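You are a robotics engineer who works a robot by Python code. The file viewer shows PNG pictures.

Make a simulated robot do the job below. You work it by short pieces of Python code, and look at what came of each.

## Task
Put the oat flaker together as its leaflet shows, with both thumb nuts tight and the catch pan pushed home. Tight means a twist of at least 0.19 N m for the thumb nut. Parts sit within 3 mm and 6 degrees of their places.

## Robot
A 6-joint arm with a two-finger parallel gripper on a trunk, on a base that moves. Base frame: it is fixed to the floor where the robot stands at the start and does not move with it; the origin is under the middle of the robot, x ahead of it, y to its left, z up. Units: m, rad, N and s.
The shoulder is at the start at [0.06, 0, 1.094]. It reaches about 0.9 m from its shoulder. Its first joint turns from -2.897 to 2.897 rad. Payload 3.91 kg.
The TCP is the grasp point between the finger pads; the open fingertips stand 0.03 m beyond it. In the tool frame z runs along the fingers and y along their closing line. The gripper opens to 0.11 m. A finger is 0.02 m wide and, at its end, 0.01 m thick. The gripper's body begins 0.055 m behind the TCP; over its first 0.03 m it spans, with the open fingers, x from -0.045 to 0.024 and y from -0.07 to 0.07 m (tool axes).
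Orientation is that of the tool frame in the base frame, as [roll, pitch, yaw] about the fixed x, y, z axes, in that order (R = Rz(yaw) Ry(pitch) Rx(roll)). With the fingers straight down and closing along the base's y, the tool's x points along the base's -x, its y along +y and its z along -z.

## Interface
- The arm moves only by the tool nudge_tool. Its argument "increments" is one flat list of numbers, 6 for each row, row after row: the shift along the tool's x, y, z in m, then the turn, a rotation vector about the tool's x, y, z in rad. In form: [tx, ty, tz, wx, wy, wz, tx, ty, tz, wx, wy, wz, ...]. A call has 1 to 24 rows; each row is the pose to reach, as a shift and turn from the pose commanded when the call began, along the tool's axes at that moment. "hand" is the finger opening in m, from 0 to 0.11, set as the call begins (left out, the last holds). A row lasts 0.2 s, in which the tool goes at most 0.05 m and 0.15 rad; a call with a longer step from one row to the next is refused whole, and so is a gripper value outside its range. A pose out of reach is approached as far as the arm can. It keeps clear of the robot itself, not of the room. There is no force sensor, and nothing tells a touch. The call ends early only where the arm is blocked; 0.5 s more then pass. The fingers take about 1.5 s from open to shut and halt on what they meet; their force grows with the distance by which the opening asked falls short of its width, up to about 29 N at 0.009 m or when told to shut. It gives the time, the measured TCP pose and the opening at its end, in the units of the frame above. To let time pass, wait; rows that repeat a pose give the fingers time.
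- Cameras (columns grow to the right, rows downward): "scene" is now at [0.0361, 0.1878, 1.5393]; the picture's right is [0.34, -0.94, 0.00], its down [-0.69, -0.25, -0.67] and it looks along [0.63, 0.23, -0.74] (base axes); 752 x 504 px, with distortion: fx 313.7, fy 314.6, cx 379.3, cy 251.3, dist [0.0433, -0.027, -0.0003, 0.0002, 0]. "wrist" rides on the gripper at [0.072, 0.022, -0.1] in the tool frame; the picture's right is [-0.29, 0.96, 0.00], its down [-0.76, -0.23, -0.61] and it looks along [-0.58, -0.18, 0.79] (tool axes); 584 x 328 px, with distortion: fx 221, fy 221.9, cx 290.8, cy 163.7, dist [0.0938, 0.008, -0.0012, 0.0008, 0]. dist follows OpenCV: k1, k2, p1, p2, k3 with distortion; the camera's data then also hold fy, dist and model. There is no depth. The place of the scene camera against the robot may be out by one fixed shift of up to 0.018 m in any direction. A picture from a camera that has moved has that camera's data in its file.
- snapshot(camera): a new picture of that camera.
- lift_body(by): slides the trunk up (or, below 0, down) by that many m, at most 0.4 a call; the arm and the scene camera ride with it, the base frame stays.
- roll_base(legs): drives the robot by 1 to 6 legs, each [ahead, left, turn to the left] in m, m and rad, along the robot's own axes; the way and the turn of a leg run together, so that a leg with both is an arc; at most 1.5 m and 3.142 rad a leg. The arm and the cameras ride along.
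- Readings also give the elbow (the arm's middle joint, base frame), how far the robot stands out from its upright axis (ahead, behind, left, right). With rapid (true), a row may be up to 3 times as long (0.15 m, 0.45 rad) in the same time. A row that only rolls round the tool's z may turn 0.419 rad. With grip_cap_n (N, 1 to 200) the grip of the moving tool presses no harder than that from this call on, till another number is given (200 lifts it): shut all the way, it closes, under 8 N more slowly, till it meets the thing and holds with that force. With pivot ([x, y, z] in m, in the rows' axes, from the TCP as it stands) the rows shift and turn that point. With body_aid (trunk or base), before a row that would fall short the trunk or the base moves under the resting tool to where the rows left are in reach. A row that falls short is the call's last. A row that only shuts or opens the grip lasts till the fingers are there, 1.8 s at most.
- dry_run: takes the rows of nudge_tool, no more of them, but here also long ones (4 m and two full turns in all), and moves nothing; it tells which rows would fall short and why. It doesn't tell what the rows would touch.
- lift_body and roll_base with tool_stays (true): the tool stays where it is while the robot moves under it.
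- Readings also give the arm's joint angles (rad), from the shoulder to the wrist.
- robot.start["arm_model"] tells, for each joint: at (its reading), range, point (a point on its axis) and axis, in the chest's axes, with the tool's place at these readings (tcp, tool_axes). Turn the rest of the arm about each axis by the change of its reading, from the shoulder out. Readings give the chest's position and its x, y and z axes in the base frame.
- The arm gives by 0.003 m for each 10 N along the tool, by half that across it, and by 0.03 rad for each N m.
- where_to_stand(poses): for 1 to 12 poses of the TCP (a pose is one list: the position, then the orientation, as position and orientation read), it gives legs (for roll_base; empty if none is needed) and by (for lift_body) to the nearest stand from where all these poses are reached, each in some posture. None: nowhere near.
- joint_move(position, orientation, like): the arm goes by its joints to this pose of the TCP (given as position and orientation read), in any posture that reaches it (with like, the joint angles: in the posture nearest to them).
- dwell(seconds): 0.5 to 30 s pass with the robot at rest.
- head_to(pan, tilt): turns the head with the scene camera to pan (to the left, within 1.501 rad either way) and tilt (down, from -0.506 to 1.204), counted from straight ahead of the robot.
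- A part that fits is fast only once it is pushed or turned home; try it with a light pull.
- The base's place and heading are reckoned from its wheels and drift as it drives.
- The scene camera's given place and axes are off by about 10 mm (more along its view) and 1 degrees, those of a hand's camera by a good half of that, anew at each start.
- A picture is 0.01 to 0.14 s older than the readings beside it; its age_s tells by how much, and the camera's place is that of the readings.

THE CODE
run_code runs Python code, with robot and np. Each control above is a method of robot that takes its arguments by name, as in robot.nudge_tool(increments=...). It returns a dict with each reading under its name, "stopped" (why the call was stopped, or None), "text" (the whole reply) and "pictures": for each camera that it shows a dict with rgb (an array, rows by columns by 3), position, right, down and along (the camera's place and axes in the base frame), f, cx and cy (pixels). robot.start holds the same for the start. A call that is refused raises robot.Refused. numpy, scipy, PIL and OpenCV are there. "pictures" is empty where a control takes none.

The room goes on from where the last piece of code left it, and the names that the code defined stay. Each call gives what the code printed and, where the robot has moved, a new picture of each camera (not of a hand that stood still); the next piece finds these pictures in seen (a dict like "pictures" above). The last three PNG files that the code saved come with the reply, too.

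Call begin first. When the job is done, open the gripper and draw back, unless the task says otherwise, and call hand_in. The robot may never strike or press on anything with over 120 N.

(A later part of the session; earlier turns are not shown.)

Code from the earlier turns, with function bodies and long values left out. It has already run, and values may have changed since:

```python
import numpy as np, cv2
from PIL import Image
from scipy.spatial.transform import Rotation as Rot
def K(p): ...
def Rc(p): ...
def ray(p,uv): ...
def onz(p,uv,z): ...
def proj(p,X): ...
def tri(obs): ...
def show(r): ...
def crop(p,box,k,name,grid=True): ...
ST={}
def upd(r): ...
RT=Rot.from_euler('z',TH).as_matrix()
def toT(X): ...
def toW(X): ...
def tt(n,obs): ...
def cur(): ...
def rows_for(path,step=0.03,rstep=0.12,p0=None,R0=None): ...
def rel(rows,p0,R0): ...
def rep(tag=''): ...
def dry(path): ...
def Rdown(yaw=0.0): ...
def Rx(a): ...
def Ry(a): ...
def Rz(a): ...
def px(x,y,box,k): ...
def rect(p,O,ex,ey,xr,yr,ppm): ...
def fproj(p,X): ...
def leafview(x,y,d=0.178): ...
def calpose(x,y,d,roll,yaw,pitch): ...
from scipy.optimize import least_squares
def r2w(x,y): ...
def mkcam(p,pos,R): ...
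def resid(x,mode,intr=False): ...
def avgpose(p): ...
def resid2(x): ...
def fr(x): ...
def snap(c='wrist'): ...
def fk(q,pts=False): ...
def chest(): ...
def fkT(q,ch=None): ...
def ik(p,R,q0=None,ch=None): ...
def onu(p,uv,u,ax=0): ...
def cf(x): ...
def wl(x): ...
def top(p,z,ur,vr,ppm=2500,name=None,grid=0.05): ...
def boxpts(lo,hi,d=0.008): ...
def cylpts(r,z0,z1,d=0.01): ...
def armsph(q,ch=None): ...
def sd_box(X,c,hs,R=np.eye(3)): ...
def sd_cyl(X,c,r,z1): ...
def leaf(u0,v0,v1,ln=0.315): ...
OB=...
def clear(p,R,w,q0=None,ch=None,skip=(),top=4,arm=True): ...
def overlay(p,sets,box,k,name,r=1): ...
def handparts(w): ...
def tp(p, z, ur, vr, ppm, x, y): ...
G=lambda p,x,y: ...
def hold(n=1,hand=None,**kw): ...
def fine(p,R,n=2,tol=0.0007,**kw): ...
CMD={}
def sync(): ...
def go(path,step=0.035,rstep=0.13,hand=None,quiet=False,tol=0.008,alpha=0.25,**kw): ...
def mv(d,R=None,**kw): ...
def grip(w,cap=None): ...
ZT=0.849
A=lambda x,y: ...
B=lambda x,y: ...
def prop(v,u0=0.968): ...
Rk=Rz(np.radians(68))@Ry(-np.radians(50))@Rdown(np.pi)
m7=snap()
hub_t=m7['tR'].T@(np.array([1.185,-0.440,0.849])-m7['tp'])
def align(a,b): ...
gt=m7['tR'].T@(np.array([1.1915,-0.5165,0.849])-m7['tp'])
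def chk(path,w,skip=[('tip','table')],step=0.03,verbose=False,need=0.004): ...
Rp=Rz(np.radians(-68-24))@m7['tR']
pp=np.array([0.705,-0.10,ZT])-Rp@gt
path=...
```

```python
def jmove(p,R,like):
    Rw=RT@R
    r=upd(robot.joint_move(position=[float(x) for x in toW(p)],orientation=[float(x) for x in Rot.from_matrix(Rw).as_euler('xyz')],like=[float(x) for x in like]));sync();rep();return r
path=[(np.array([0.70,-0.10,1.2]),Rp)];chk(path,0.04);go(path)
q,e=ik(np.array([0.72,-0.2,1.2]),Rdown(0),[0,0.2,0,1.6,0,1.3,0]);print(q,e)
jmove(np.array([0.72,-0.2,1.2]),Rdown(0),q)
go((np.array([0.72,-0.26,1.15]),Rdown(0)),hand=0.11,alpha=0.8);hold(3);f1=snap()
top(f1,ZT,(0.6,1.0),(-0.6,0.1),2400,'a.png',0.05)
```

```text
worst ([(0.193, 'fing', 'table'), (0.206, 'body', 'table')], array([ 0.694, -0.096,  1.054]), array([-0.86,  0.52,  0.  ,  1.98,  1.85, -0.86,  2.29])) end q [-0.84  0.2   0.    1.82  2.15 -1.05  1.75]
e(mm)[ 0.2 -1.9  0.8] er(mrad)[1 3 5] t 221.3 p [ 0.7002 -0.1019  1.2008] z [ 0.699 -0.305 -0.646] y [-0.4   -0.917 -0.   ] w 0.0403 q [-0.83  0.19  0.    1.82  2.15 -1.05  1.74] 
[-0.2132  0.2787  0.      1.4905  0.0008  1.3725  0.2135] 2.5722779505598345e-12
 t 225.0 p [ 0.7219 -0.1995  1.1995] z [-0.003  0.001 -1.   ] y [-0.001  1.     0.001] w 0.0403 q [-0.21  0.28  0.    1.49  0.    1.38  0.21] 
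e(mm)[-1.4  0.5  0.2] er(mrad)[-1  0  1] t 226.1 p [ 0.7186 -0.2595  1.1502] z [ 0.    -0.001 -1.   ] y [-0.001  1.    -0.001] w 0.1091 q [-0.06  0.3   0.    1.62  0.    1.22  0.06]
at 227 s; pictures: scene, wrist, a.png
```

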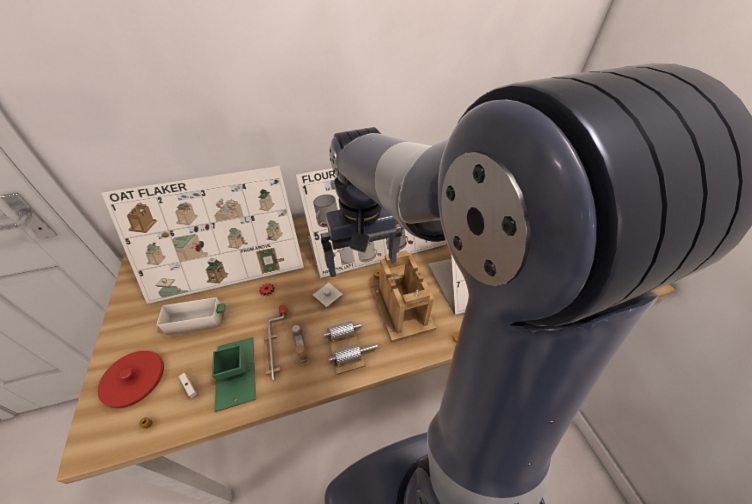

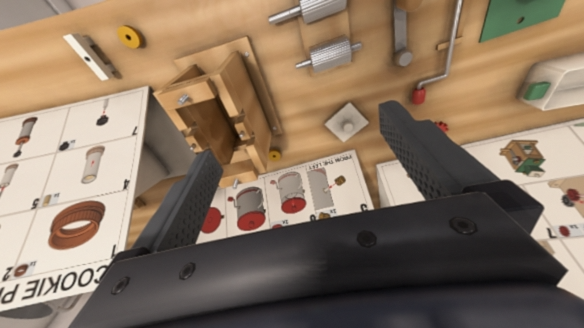

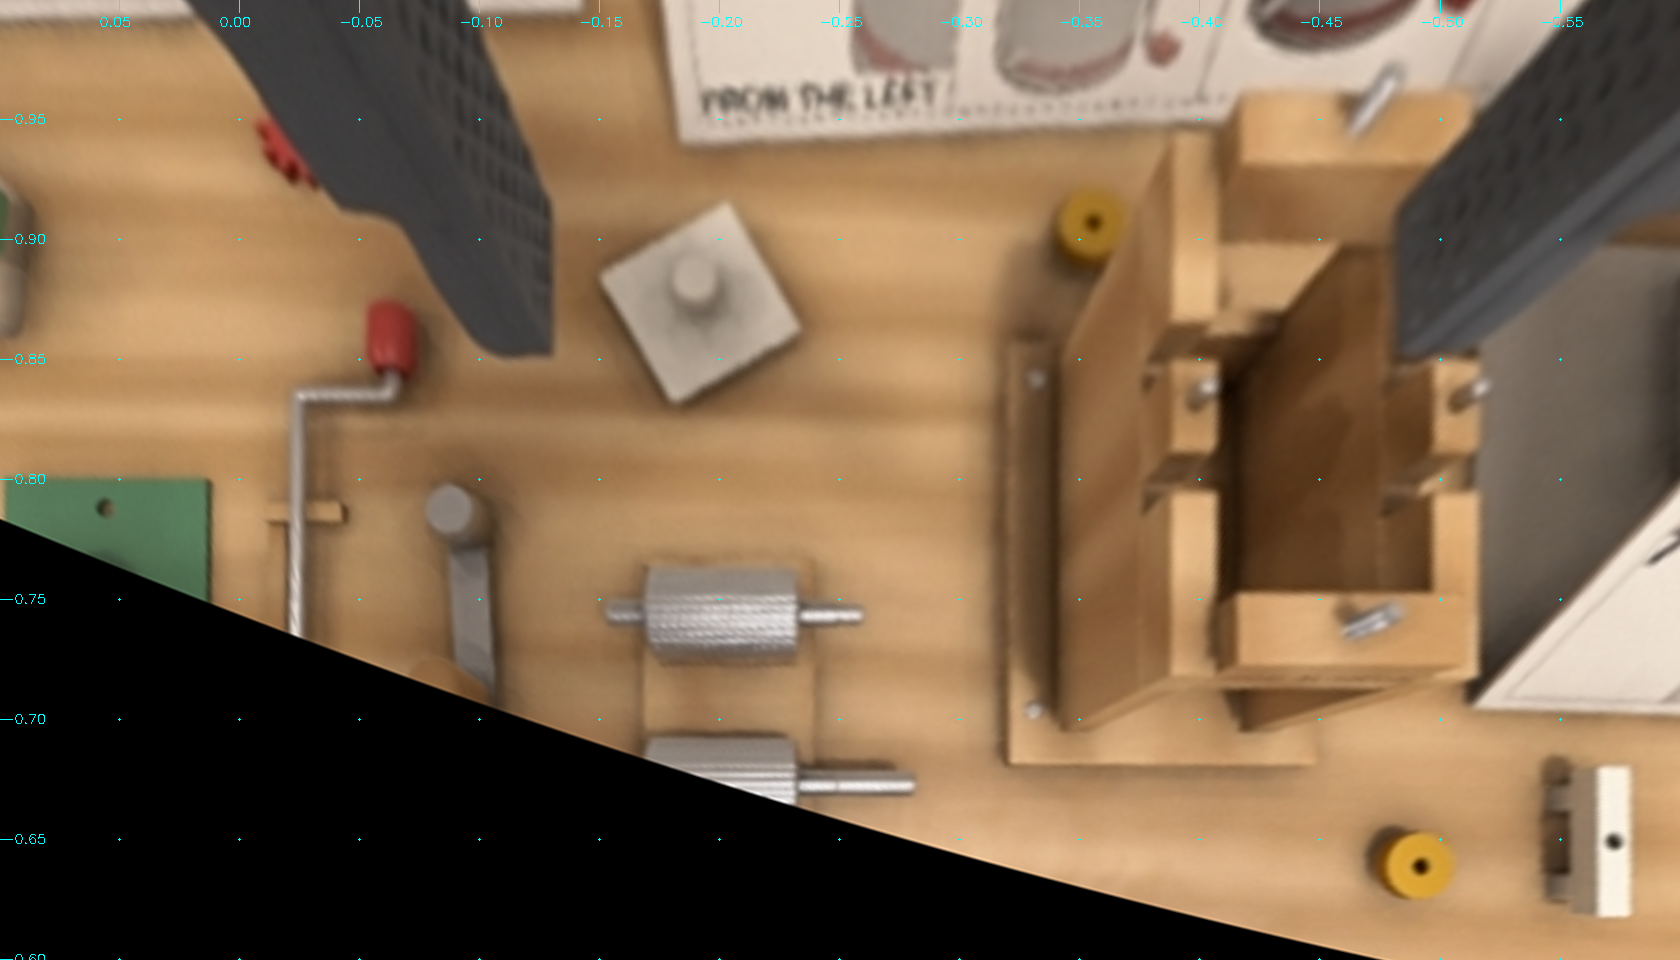

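```python
OB['frame']=lambda X:sd_box(X,np.array([0.772,-0.381,0.93]),np.array([0.075,0.04,0.085]))
FV=[]
poses=[(np.array([0.77,-0.395,1.065]),Rdown(0)),(np.array([0.77,-0.36,1.065]),Rdown(-1.57)),(np.array([0.75,-0.36,1.065]),Rdown(-2.75)),(np.array([0.77,-0.36,1.065]),Rdown(-1.2)),(np.array([0.78,-0.40,1.065]),Rdown(1.3))]
chk(poses,0.11)
for i,P in enumerate(poses):
    go(P,alpha=0.6,quiet=True)
    if i!=3: hold(1);FV.append(snap())
for p,n in zip([FV[0],FV[1],FV[3]],'abc'): top(p,0.975,(0.67,0.87),(-0.47,-0.29),6000,n+'.png',0.02)
```

```text
worst ([(0.021, 'tip', 'frame'), (0.045, 'fing', 'frame')], array([ 0.77 , -0.395,  1.065]), array([ 0.25,  0.58,  0.  ,  1.52,  0.  ,  1.05, -0.25])) end q [ 0.25  0.6   0.    1.48  0.    1.06 -1.55]
at 243 s; pictures: scene, wrist, a.png, b.png, c.png
```

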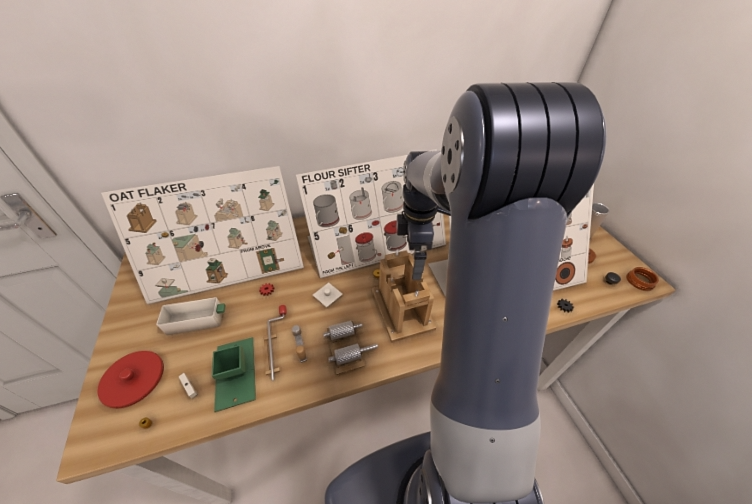

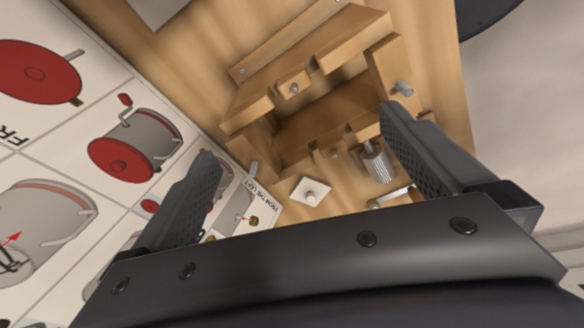

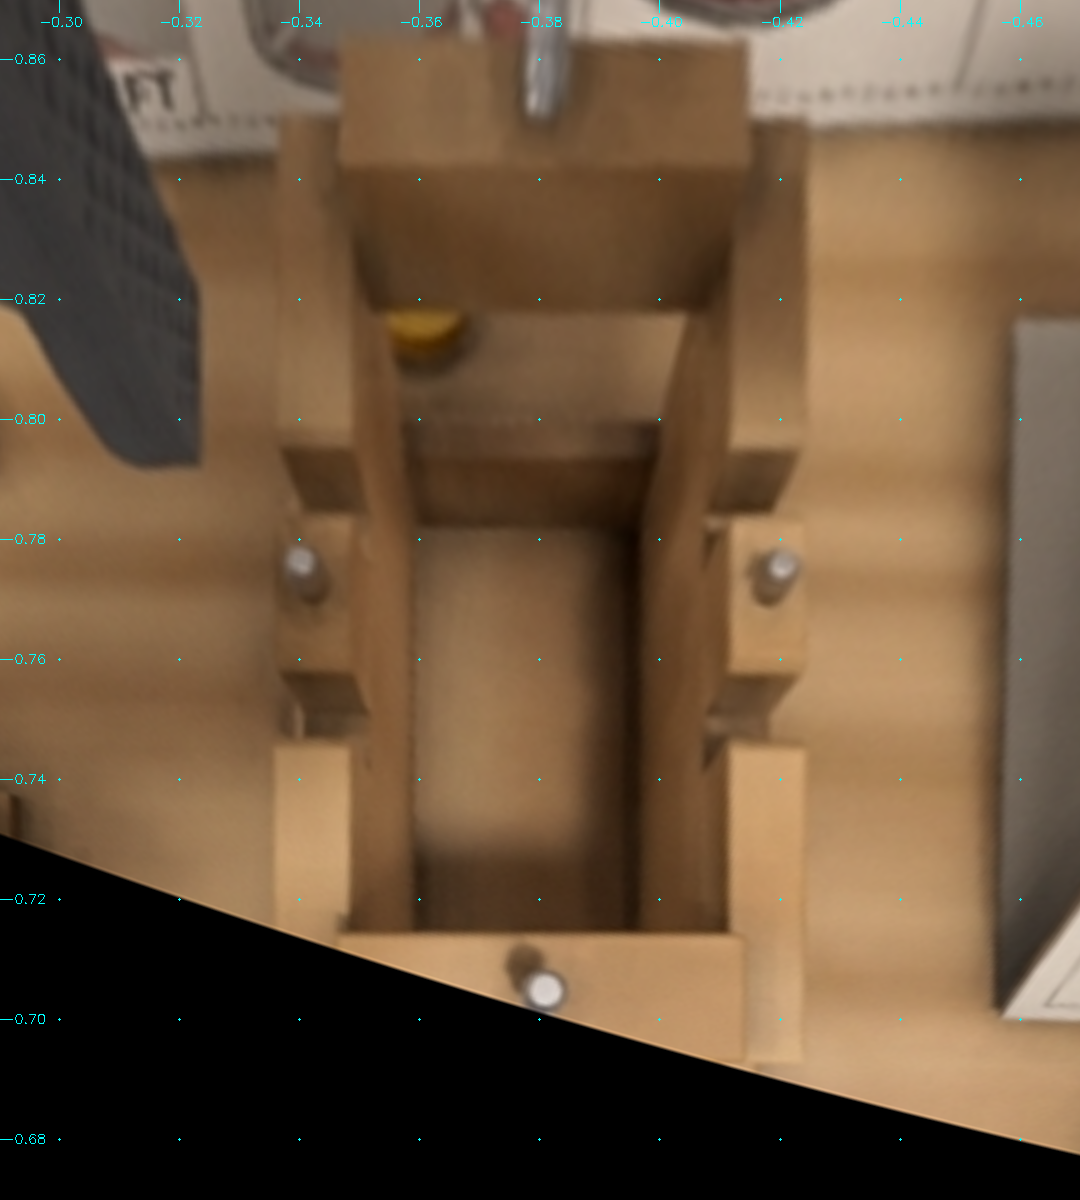

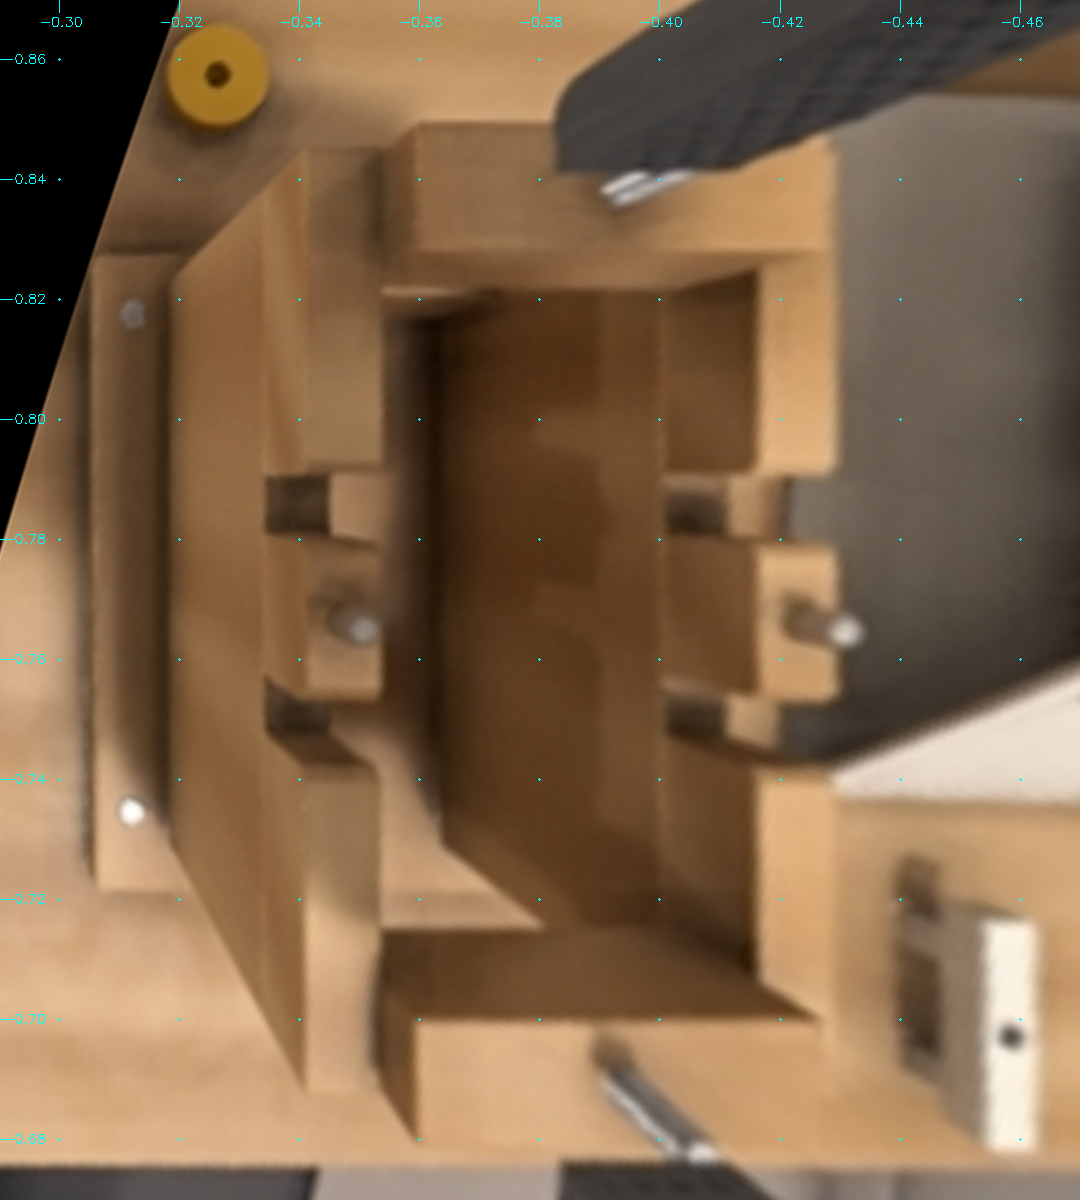

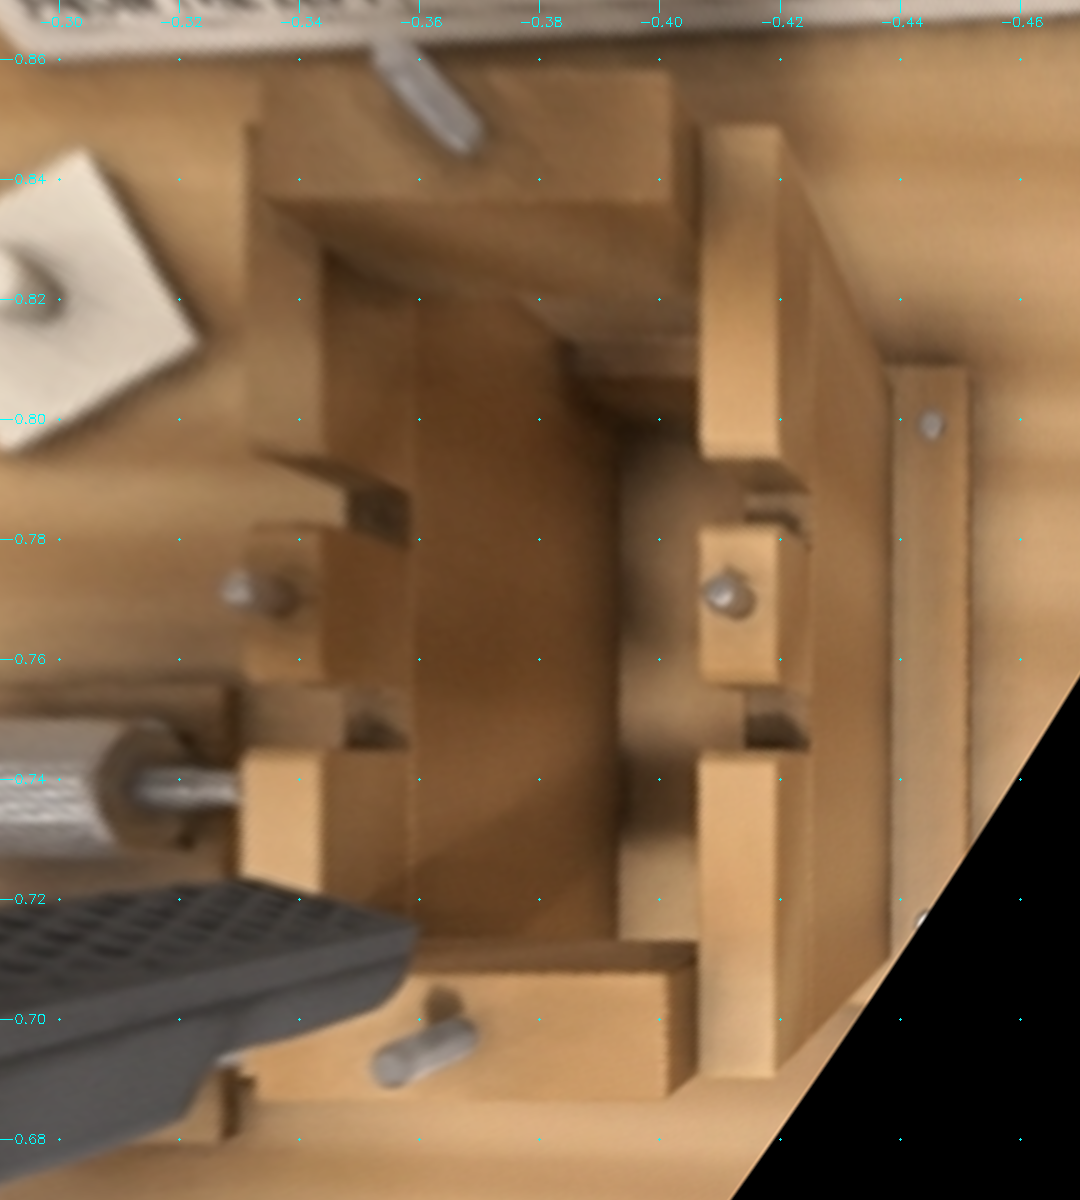

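```python
G=lambda p,x,y:(p,tp(p,0.975,(0.67,0.87),(-0.47,-0.29),6000,x,y))
names='cu cv yaw zw wi wo s0 s1 zp su zs zb bi'.split()
def fpt(x,k):
    cu,cv,yaw,zw,wi,wo,s0,s1,zp,su,zs,zb,bi=x
    D={'Lfo':(-s1,wo,zw),'Lfi':(-s1,wi,zw),'Rfi':(-s1,-wi,zw),'Rfo':(-s1,-wo,zw),
       'Lro':(s1,wo,zw),'Lri':(s1,wi,zw),'Rri':(s1,-wi,zw),'Rro':(s1,-wo,zw),
       'Lmfo':(-s0,wo,zw),'Lmfi':(-s0,wi,zw),'Lmro':(s0,wo,zw),'Lmri':(s0,wi,zw),
       'Rmfo':(-s0,-wo,zw),'Rmfi':(-s0,-wi,zw),'Rmro':(s0,-wo,zw),'Rmri':(s0,-wi,zw),
       'Lp':(0,(wi+wo)/2,zp),'Rp':(0,-(wi+wo)/2,zp),'Fs':(-su,0,zs),'Bs':(su,0,zs),
       'FbL':(-bi,wi,zb),'FbR':(-bi,-wi,zb),'BbL':(bi,wi,zb),'BbR':(bi,-wi,zb)}
    return Rz(yaw)@np.array(D[k])+[cu,cv,0]
picks=[(0,dict(Lfo=(275,743),Lfi=(351,743),Lmfo=(277,672),Lmfi=(352,672),Lmro=(279,516),Lmri=(352,516),Rfi=(729,745),Rfo=(804,745),Rmfi=(729,674),Rmfo=(804,674),Rmri=(730,519),Rmro=(805,519),Lp=(300,561),Rp=(782,566),Fs=(545,989),BbL=(339,166),BbR=(750,168),FbL=(337,932),FbR=(745,934),Lro=(279,447),Lri=(353,447),Rri=(731,449),Rro=(806,449))),
(1,dict(Lfo=(306,766),Lfi=(379,767),Lmfo=(307,692),Lp=(362,627),Rp=(845,630),Fs=(702,1155),Rfi=(759,768),Rfo=(835,769),FbL=(416,1020),FbR=(826,1022),BbL=(416,250),Rmfi=(760,697),Rmfo=(836,698),Rmri=(760,546),Rmro=(837,547),Rri=(761,471),Rro=(838,472),Lri=(382,466))),
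(3,dict(Lfo=(241,752),Lfi=(322,753),Rfi=(699,755),Rfo=(777,756),Lp=(238,589),Rp=(723,592),Fs=(392,1068),FbR=(667,973),BbR=(671,203),BbL=(262,198),Rmfi=(700,682),Rmfo=(778,683),Rmri=(700,527),Rmro=(778,528),Rri=(701,457),Rro=(779,458)))]
PK=[(G(FV[i],*xy),k) for i,d in picks for k,xy in d.items()]
def fres(x): return np.concatenate([fproj(p,fpt(x,k))[0]-uv for (p,uv),k in PK])
g=least_squares(fres,[0.77,-0.38,0,0.98,0.03,0.042,0.0125,0.024,0.99,0.07,1.01,0.995,0.06],x_scale=0.001)
FX=g.x;print(dict(zip(names,g.x.round(4))),np.sqrt((g.fun**2).mean()))
e=g.fun.reshape(-1,2);i0=0
for i,d in picks: print(i,e[i0:i0+len(d)].mean(0),e[i0:i0+len(d)].std(0));i0+=len(d)
FC=np.array([FX[0],FX[1],0]);FR=Rz(FX[2])
def F(x,y,z): return FC+FR@np.array([x,y,z])
ims=[]
for p,y in[(FV[1],FX[5]),(FV[1],-FX[4])]:
    ims.append(rect(p,F(0,y,FX[3]),FR[:,0],np.array([0,0,1.]),(-0.085,0.085),(-0.045,0.025),8000))
Image.fromarray(np.vstack(ims)).save('a.png')
```

```text
{'cu': np.float64(0.7677), 'cv': np.float64(-0.3799), 'yaw': np.float64(-0.0049), 'zw': np.float64(0.9838), 'wi': np.float64(0.0299), 'wo': np.float64(0.042), 's0': np.float64(0.0123), 's1': np.float64(0.0237), 'zp': np.float64(0.9942), 'su': np.float64(0.065), 'zs': np.float64(1.0165), 'zb': np.float64(0.9989), 'bi': np.float64(0.0559)} 0.44766750990918436
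0 [-0.0047  0.4208] [0.3024 0.3414]
1 [-0.2964 -0.2668] [0.421  0.3342]
3 [ 0.194  -0.2708] [0.3735 0.3462]
at 243 s; pictures: a.png
```

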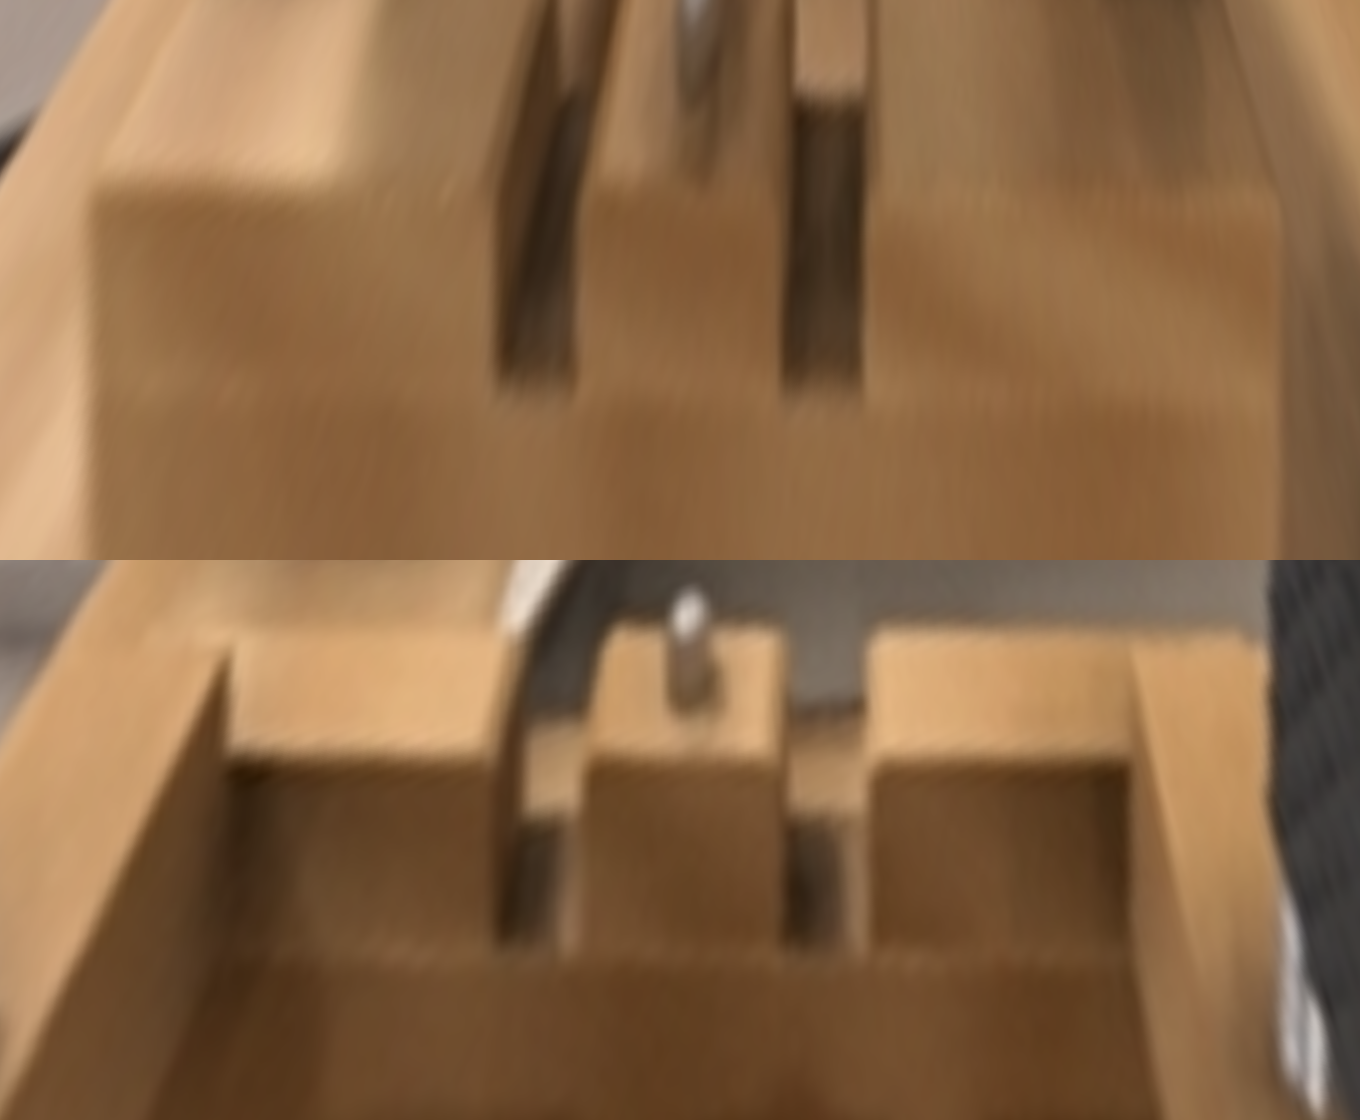

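```python
OB['rollers']=lambda X:sd_box(X,np.array([0.708,-0.215,0.87]),np.array([0.055,0.065,0.02]))
OB['crank']=lambda X:sd_box(X,np.array([0.743,-0.098,0.875]),np.array([0.05,0.012,0.025]))
poses=[(np.array([0.74,-0.30,1.07]),Rdown(0)),(np.array([0.70,-0.235,1.0]),Rdown(0)),(np.array([0.70,-0.235,0.935]),Rdown(0))]
chk(poses,0.11);go(poses,alpha=0.7);r1=snap()
poses=[(np.array([0.745,-0.235,0.93]),Rdown(0))];chk(poses,0.11);go(poses,alpha=0.5);r2=snap()
top(r1,0.871,(0.64,0.78),(-0.30,-0.14),9000,'a.png',0.01);top(r2,0.871,(0.64,0.78),(-0.30,-0.14),9000,'b.png',0.01)
```

```text
worst ([(0.009, 'tip', 'frame'), (0.033, 'fing', 'frame')], array([ 0.73 , -0.284,  1.052]), array([-0.  ,  0.48,  0.  ,  1.72, -0.  ,  0.94,  0.  ])) end q [-0.13  0.71  0.    1.87 -0.    0.57  0.13]
e(mm)[0.2 1.3 1.3] er(mrad)[-1  2 -4] t 246.3 p [ 0.7002 -0.2337  0.9363] z [-0.002 -0.001 -1.   ] y [ 0.004  1.    -0.001] w 0.1102 q [-0.14  0.7   0.    1.87  0.    0.58  0.14] 
worst ([(0.011, 'tip', 'rollers'), (0.035, 'body', 'frame')], array([ 0.745, -0.235,  0.93 ]), array([-0.12,  0.78,  0.  ,  1.71,  0.  ,  0.64,  0.12])) end q [-0.12  0.78  0.    1.71  0.    0.64  0.12]
e(mm)[ 1.4 -0.4  0.5] er(mrad)[-1  3 -4] t 247.2 p [ 0.7464 -0.2354  0.9305] z [-0.003 -0.001 -1.   ] y [ 0.004  1.    -0.001] w 0.1102 q [-0.12  0.78  0.    1.71  0.    0.65  0.12]
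at 247 s; pictures: scene, wrist, a.png, b.png
```

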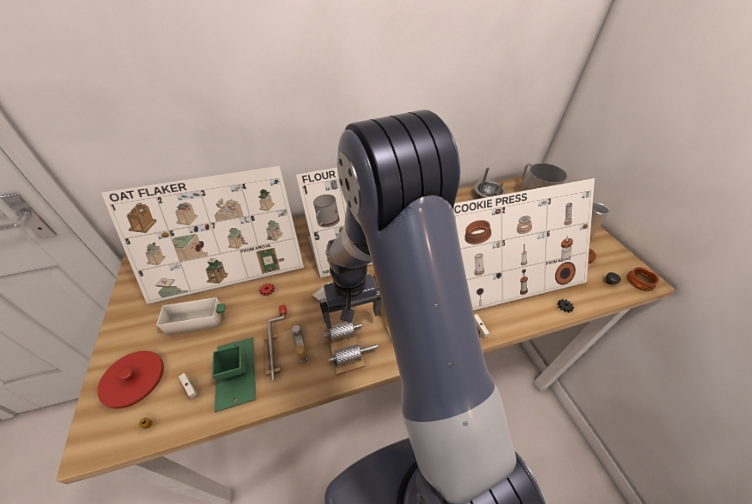

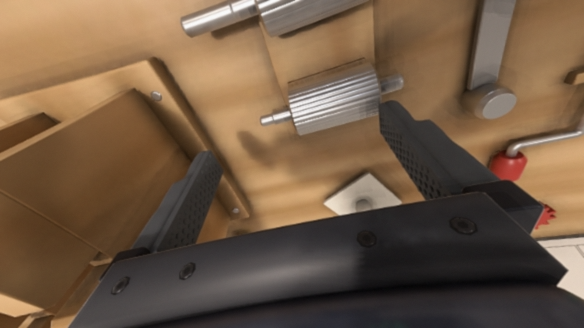

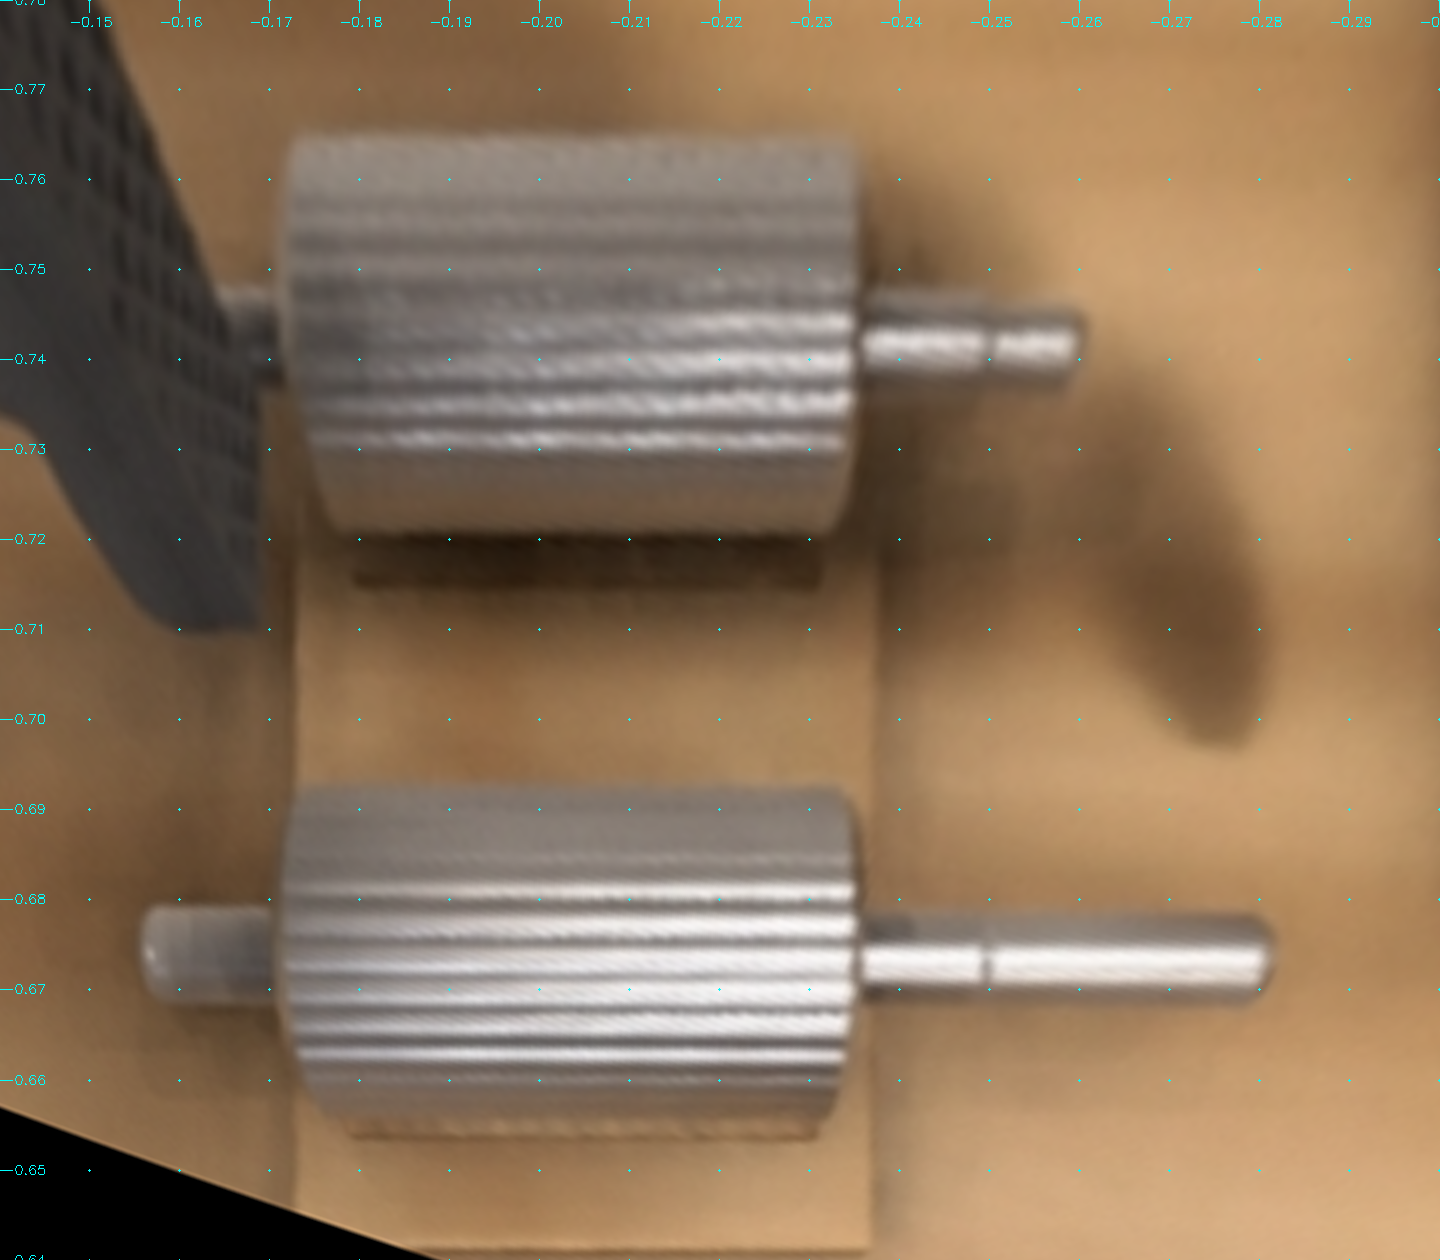

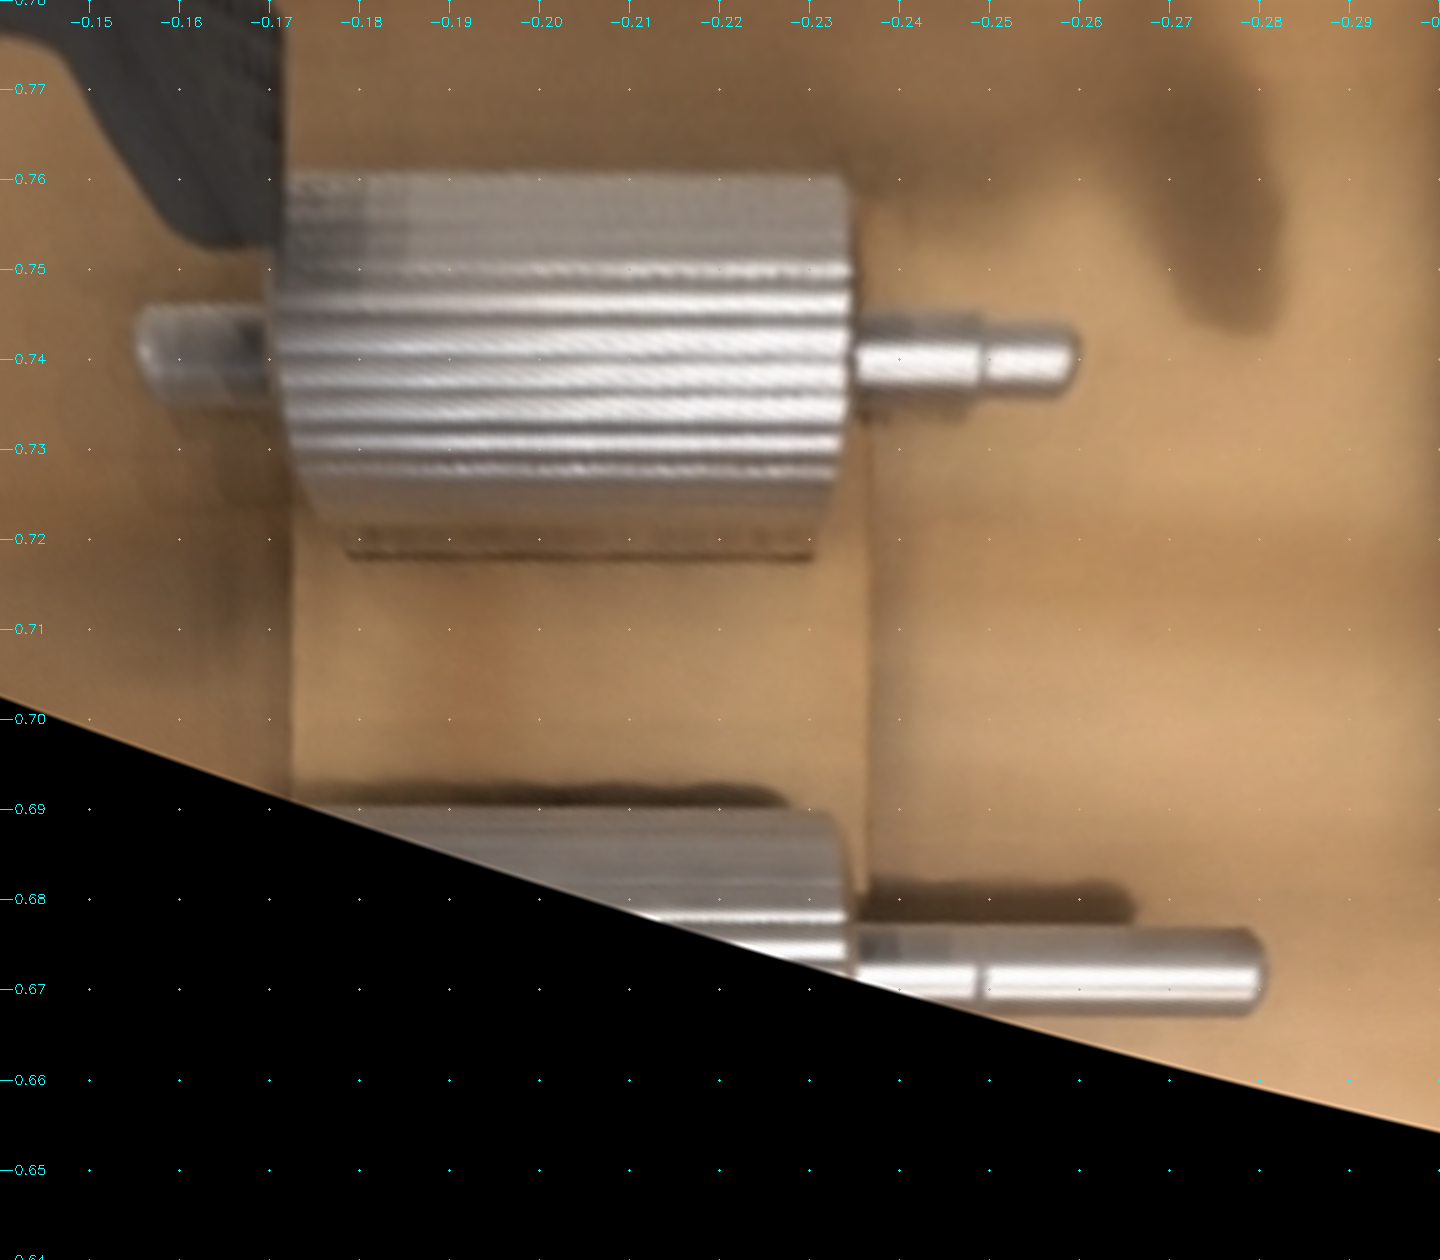

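```python
Rr=Rdown(np.pi/2)
poses=[(np.array([0.70,-0.21,1.0]),Rdown(0)),(np.array([0.672,-0.204,1.0]),Rr),(np.array([0.672,-0.204,0.935]),Rr)]
chk(poses,0.05);go(poses,hand=0.05,alpha=0.7);r3=snap()
top(r3,0.875,(0.63,0.77),(-0.30,-0.14),9000,'a.png',0.01)
```

```text
worst ([(0.016, 'tip', 'rollers'), (0.04, 'fing', 'rollers')], array([ 0.672, -0.204,  0.935]), array([-0.23,  0.68,  0.  ,  1.94,  0.  ,  0.53, -1.34])) end q [-0.23  0.68  0.    1.94  0.    0.53 -1.34]
e(mm)[-0.5 -1.1 -1.2] er(mrad)[ 0 -1  5] t 251.8 p [ 0.6715 -0.2051  0.9338] z [ 0.001  0.    -1.   ] y [-1.    -0.005 -0.001] w 0.0503 q [-0.23  0.68  0.    1.94  0.    0.52 -1.35]
at 252 s; pictures: scene, wrist, a.png
```

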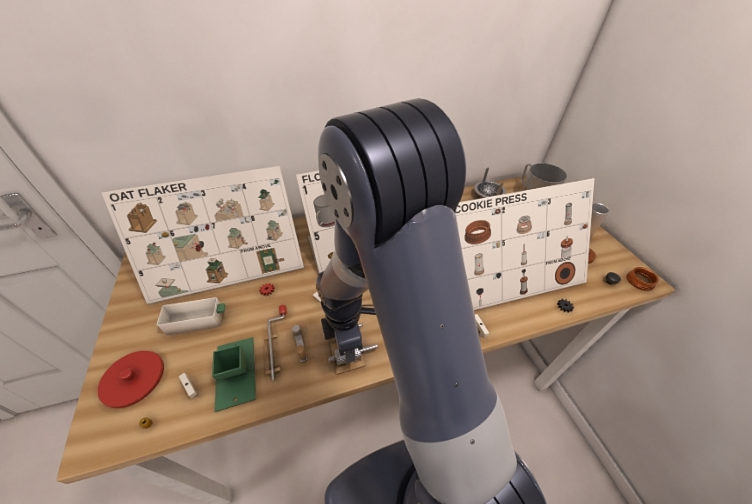

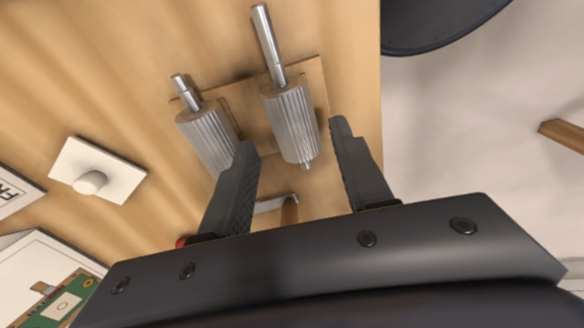

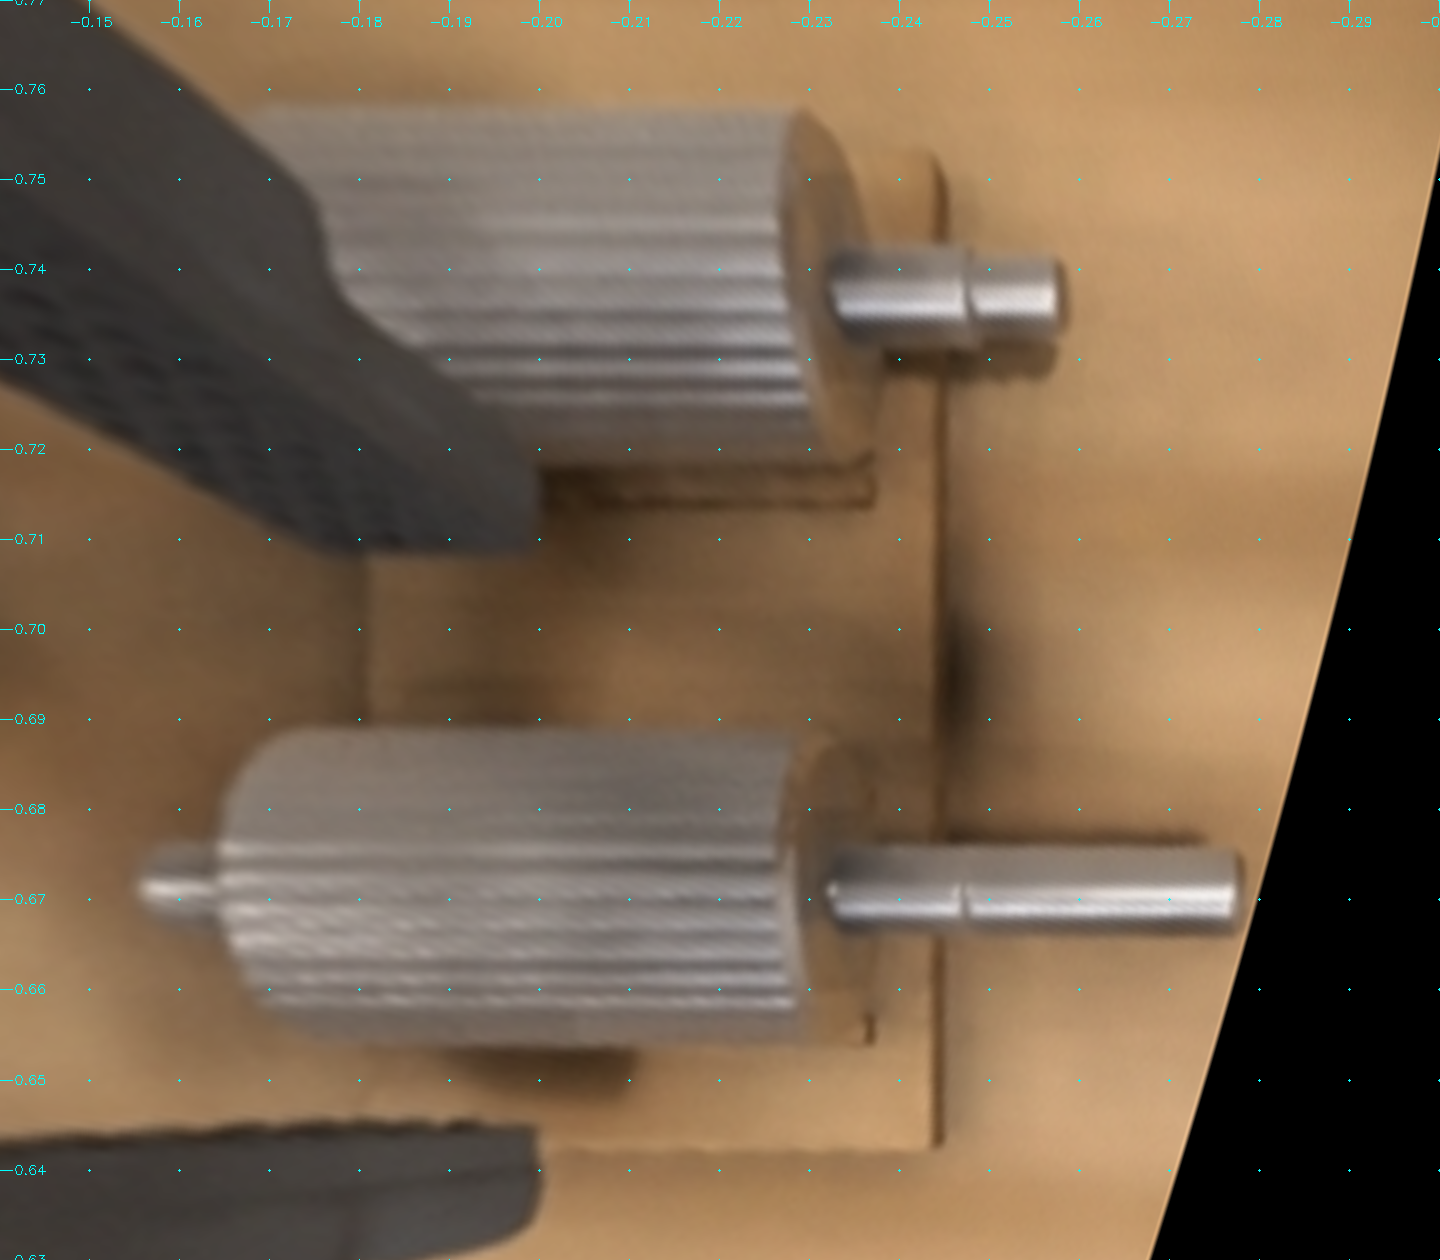

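```python
go((np.array([0.6715,-0.2045,0.896]),Rr),step=0.01,alpha=0);r4=snap()
grip(0.0,cap=200);r5=snap()
mv([0,0,0.04],step=0.01);r6=snap()
Image.fromarray(np.hstack([crop(k,(220,20,370,220),5,None) for k in(r5,r6)])).save('a.png')
print(r5['tp'])
```

```text
e(mm)[ 0.5 -0.4  0.3] er(mrad)[ 0 -1  5] t 253.1 p [ 0.672  -0.2049  0.8963] z [ 0.001  0.    -1.   ] y [-1.    -0.005 -0.001] w 0.0503 q [-0.23  0.79  0.    1.93  0.    0.42 -1.34] 
grip 0.0338 None
e(mm)[ 1.2 -1.3  0.1] er(mrad)[ 7 -2  2] t 255.5 p [ 0.6727 -0.2058  0.9361] z [ 0.002  0.007 -1.   ] y [-1.    -0.002 -0.002] w 0.0338 q [-0.22  0.67  0.    1.94  0.01  0.52 -1.36] 
[ 0.6706 -0.2056  0.8954]
at 255 s; pictures: scene, wrist, a.png
```

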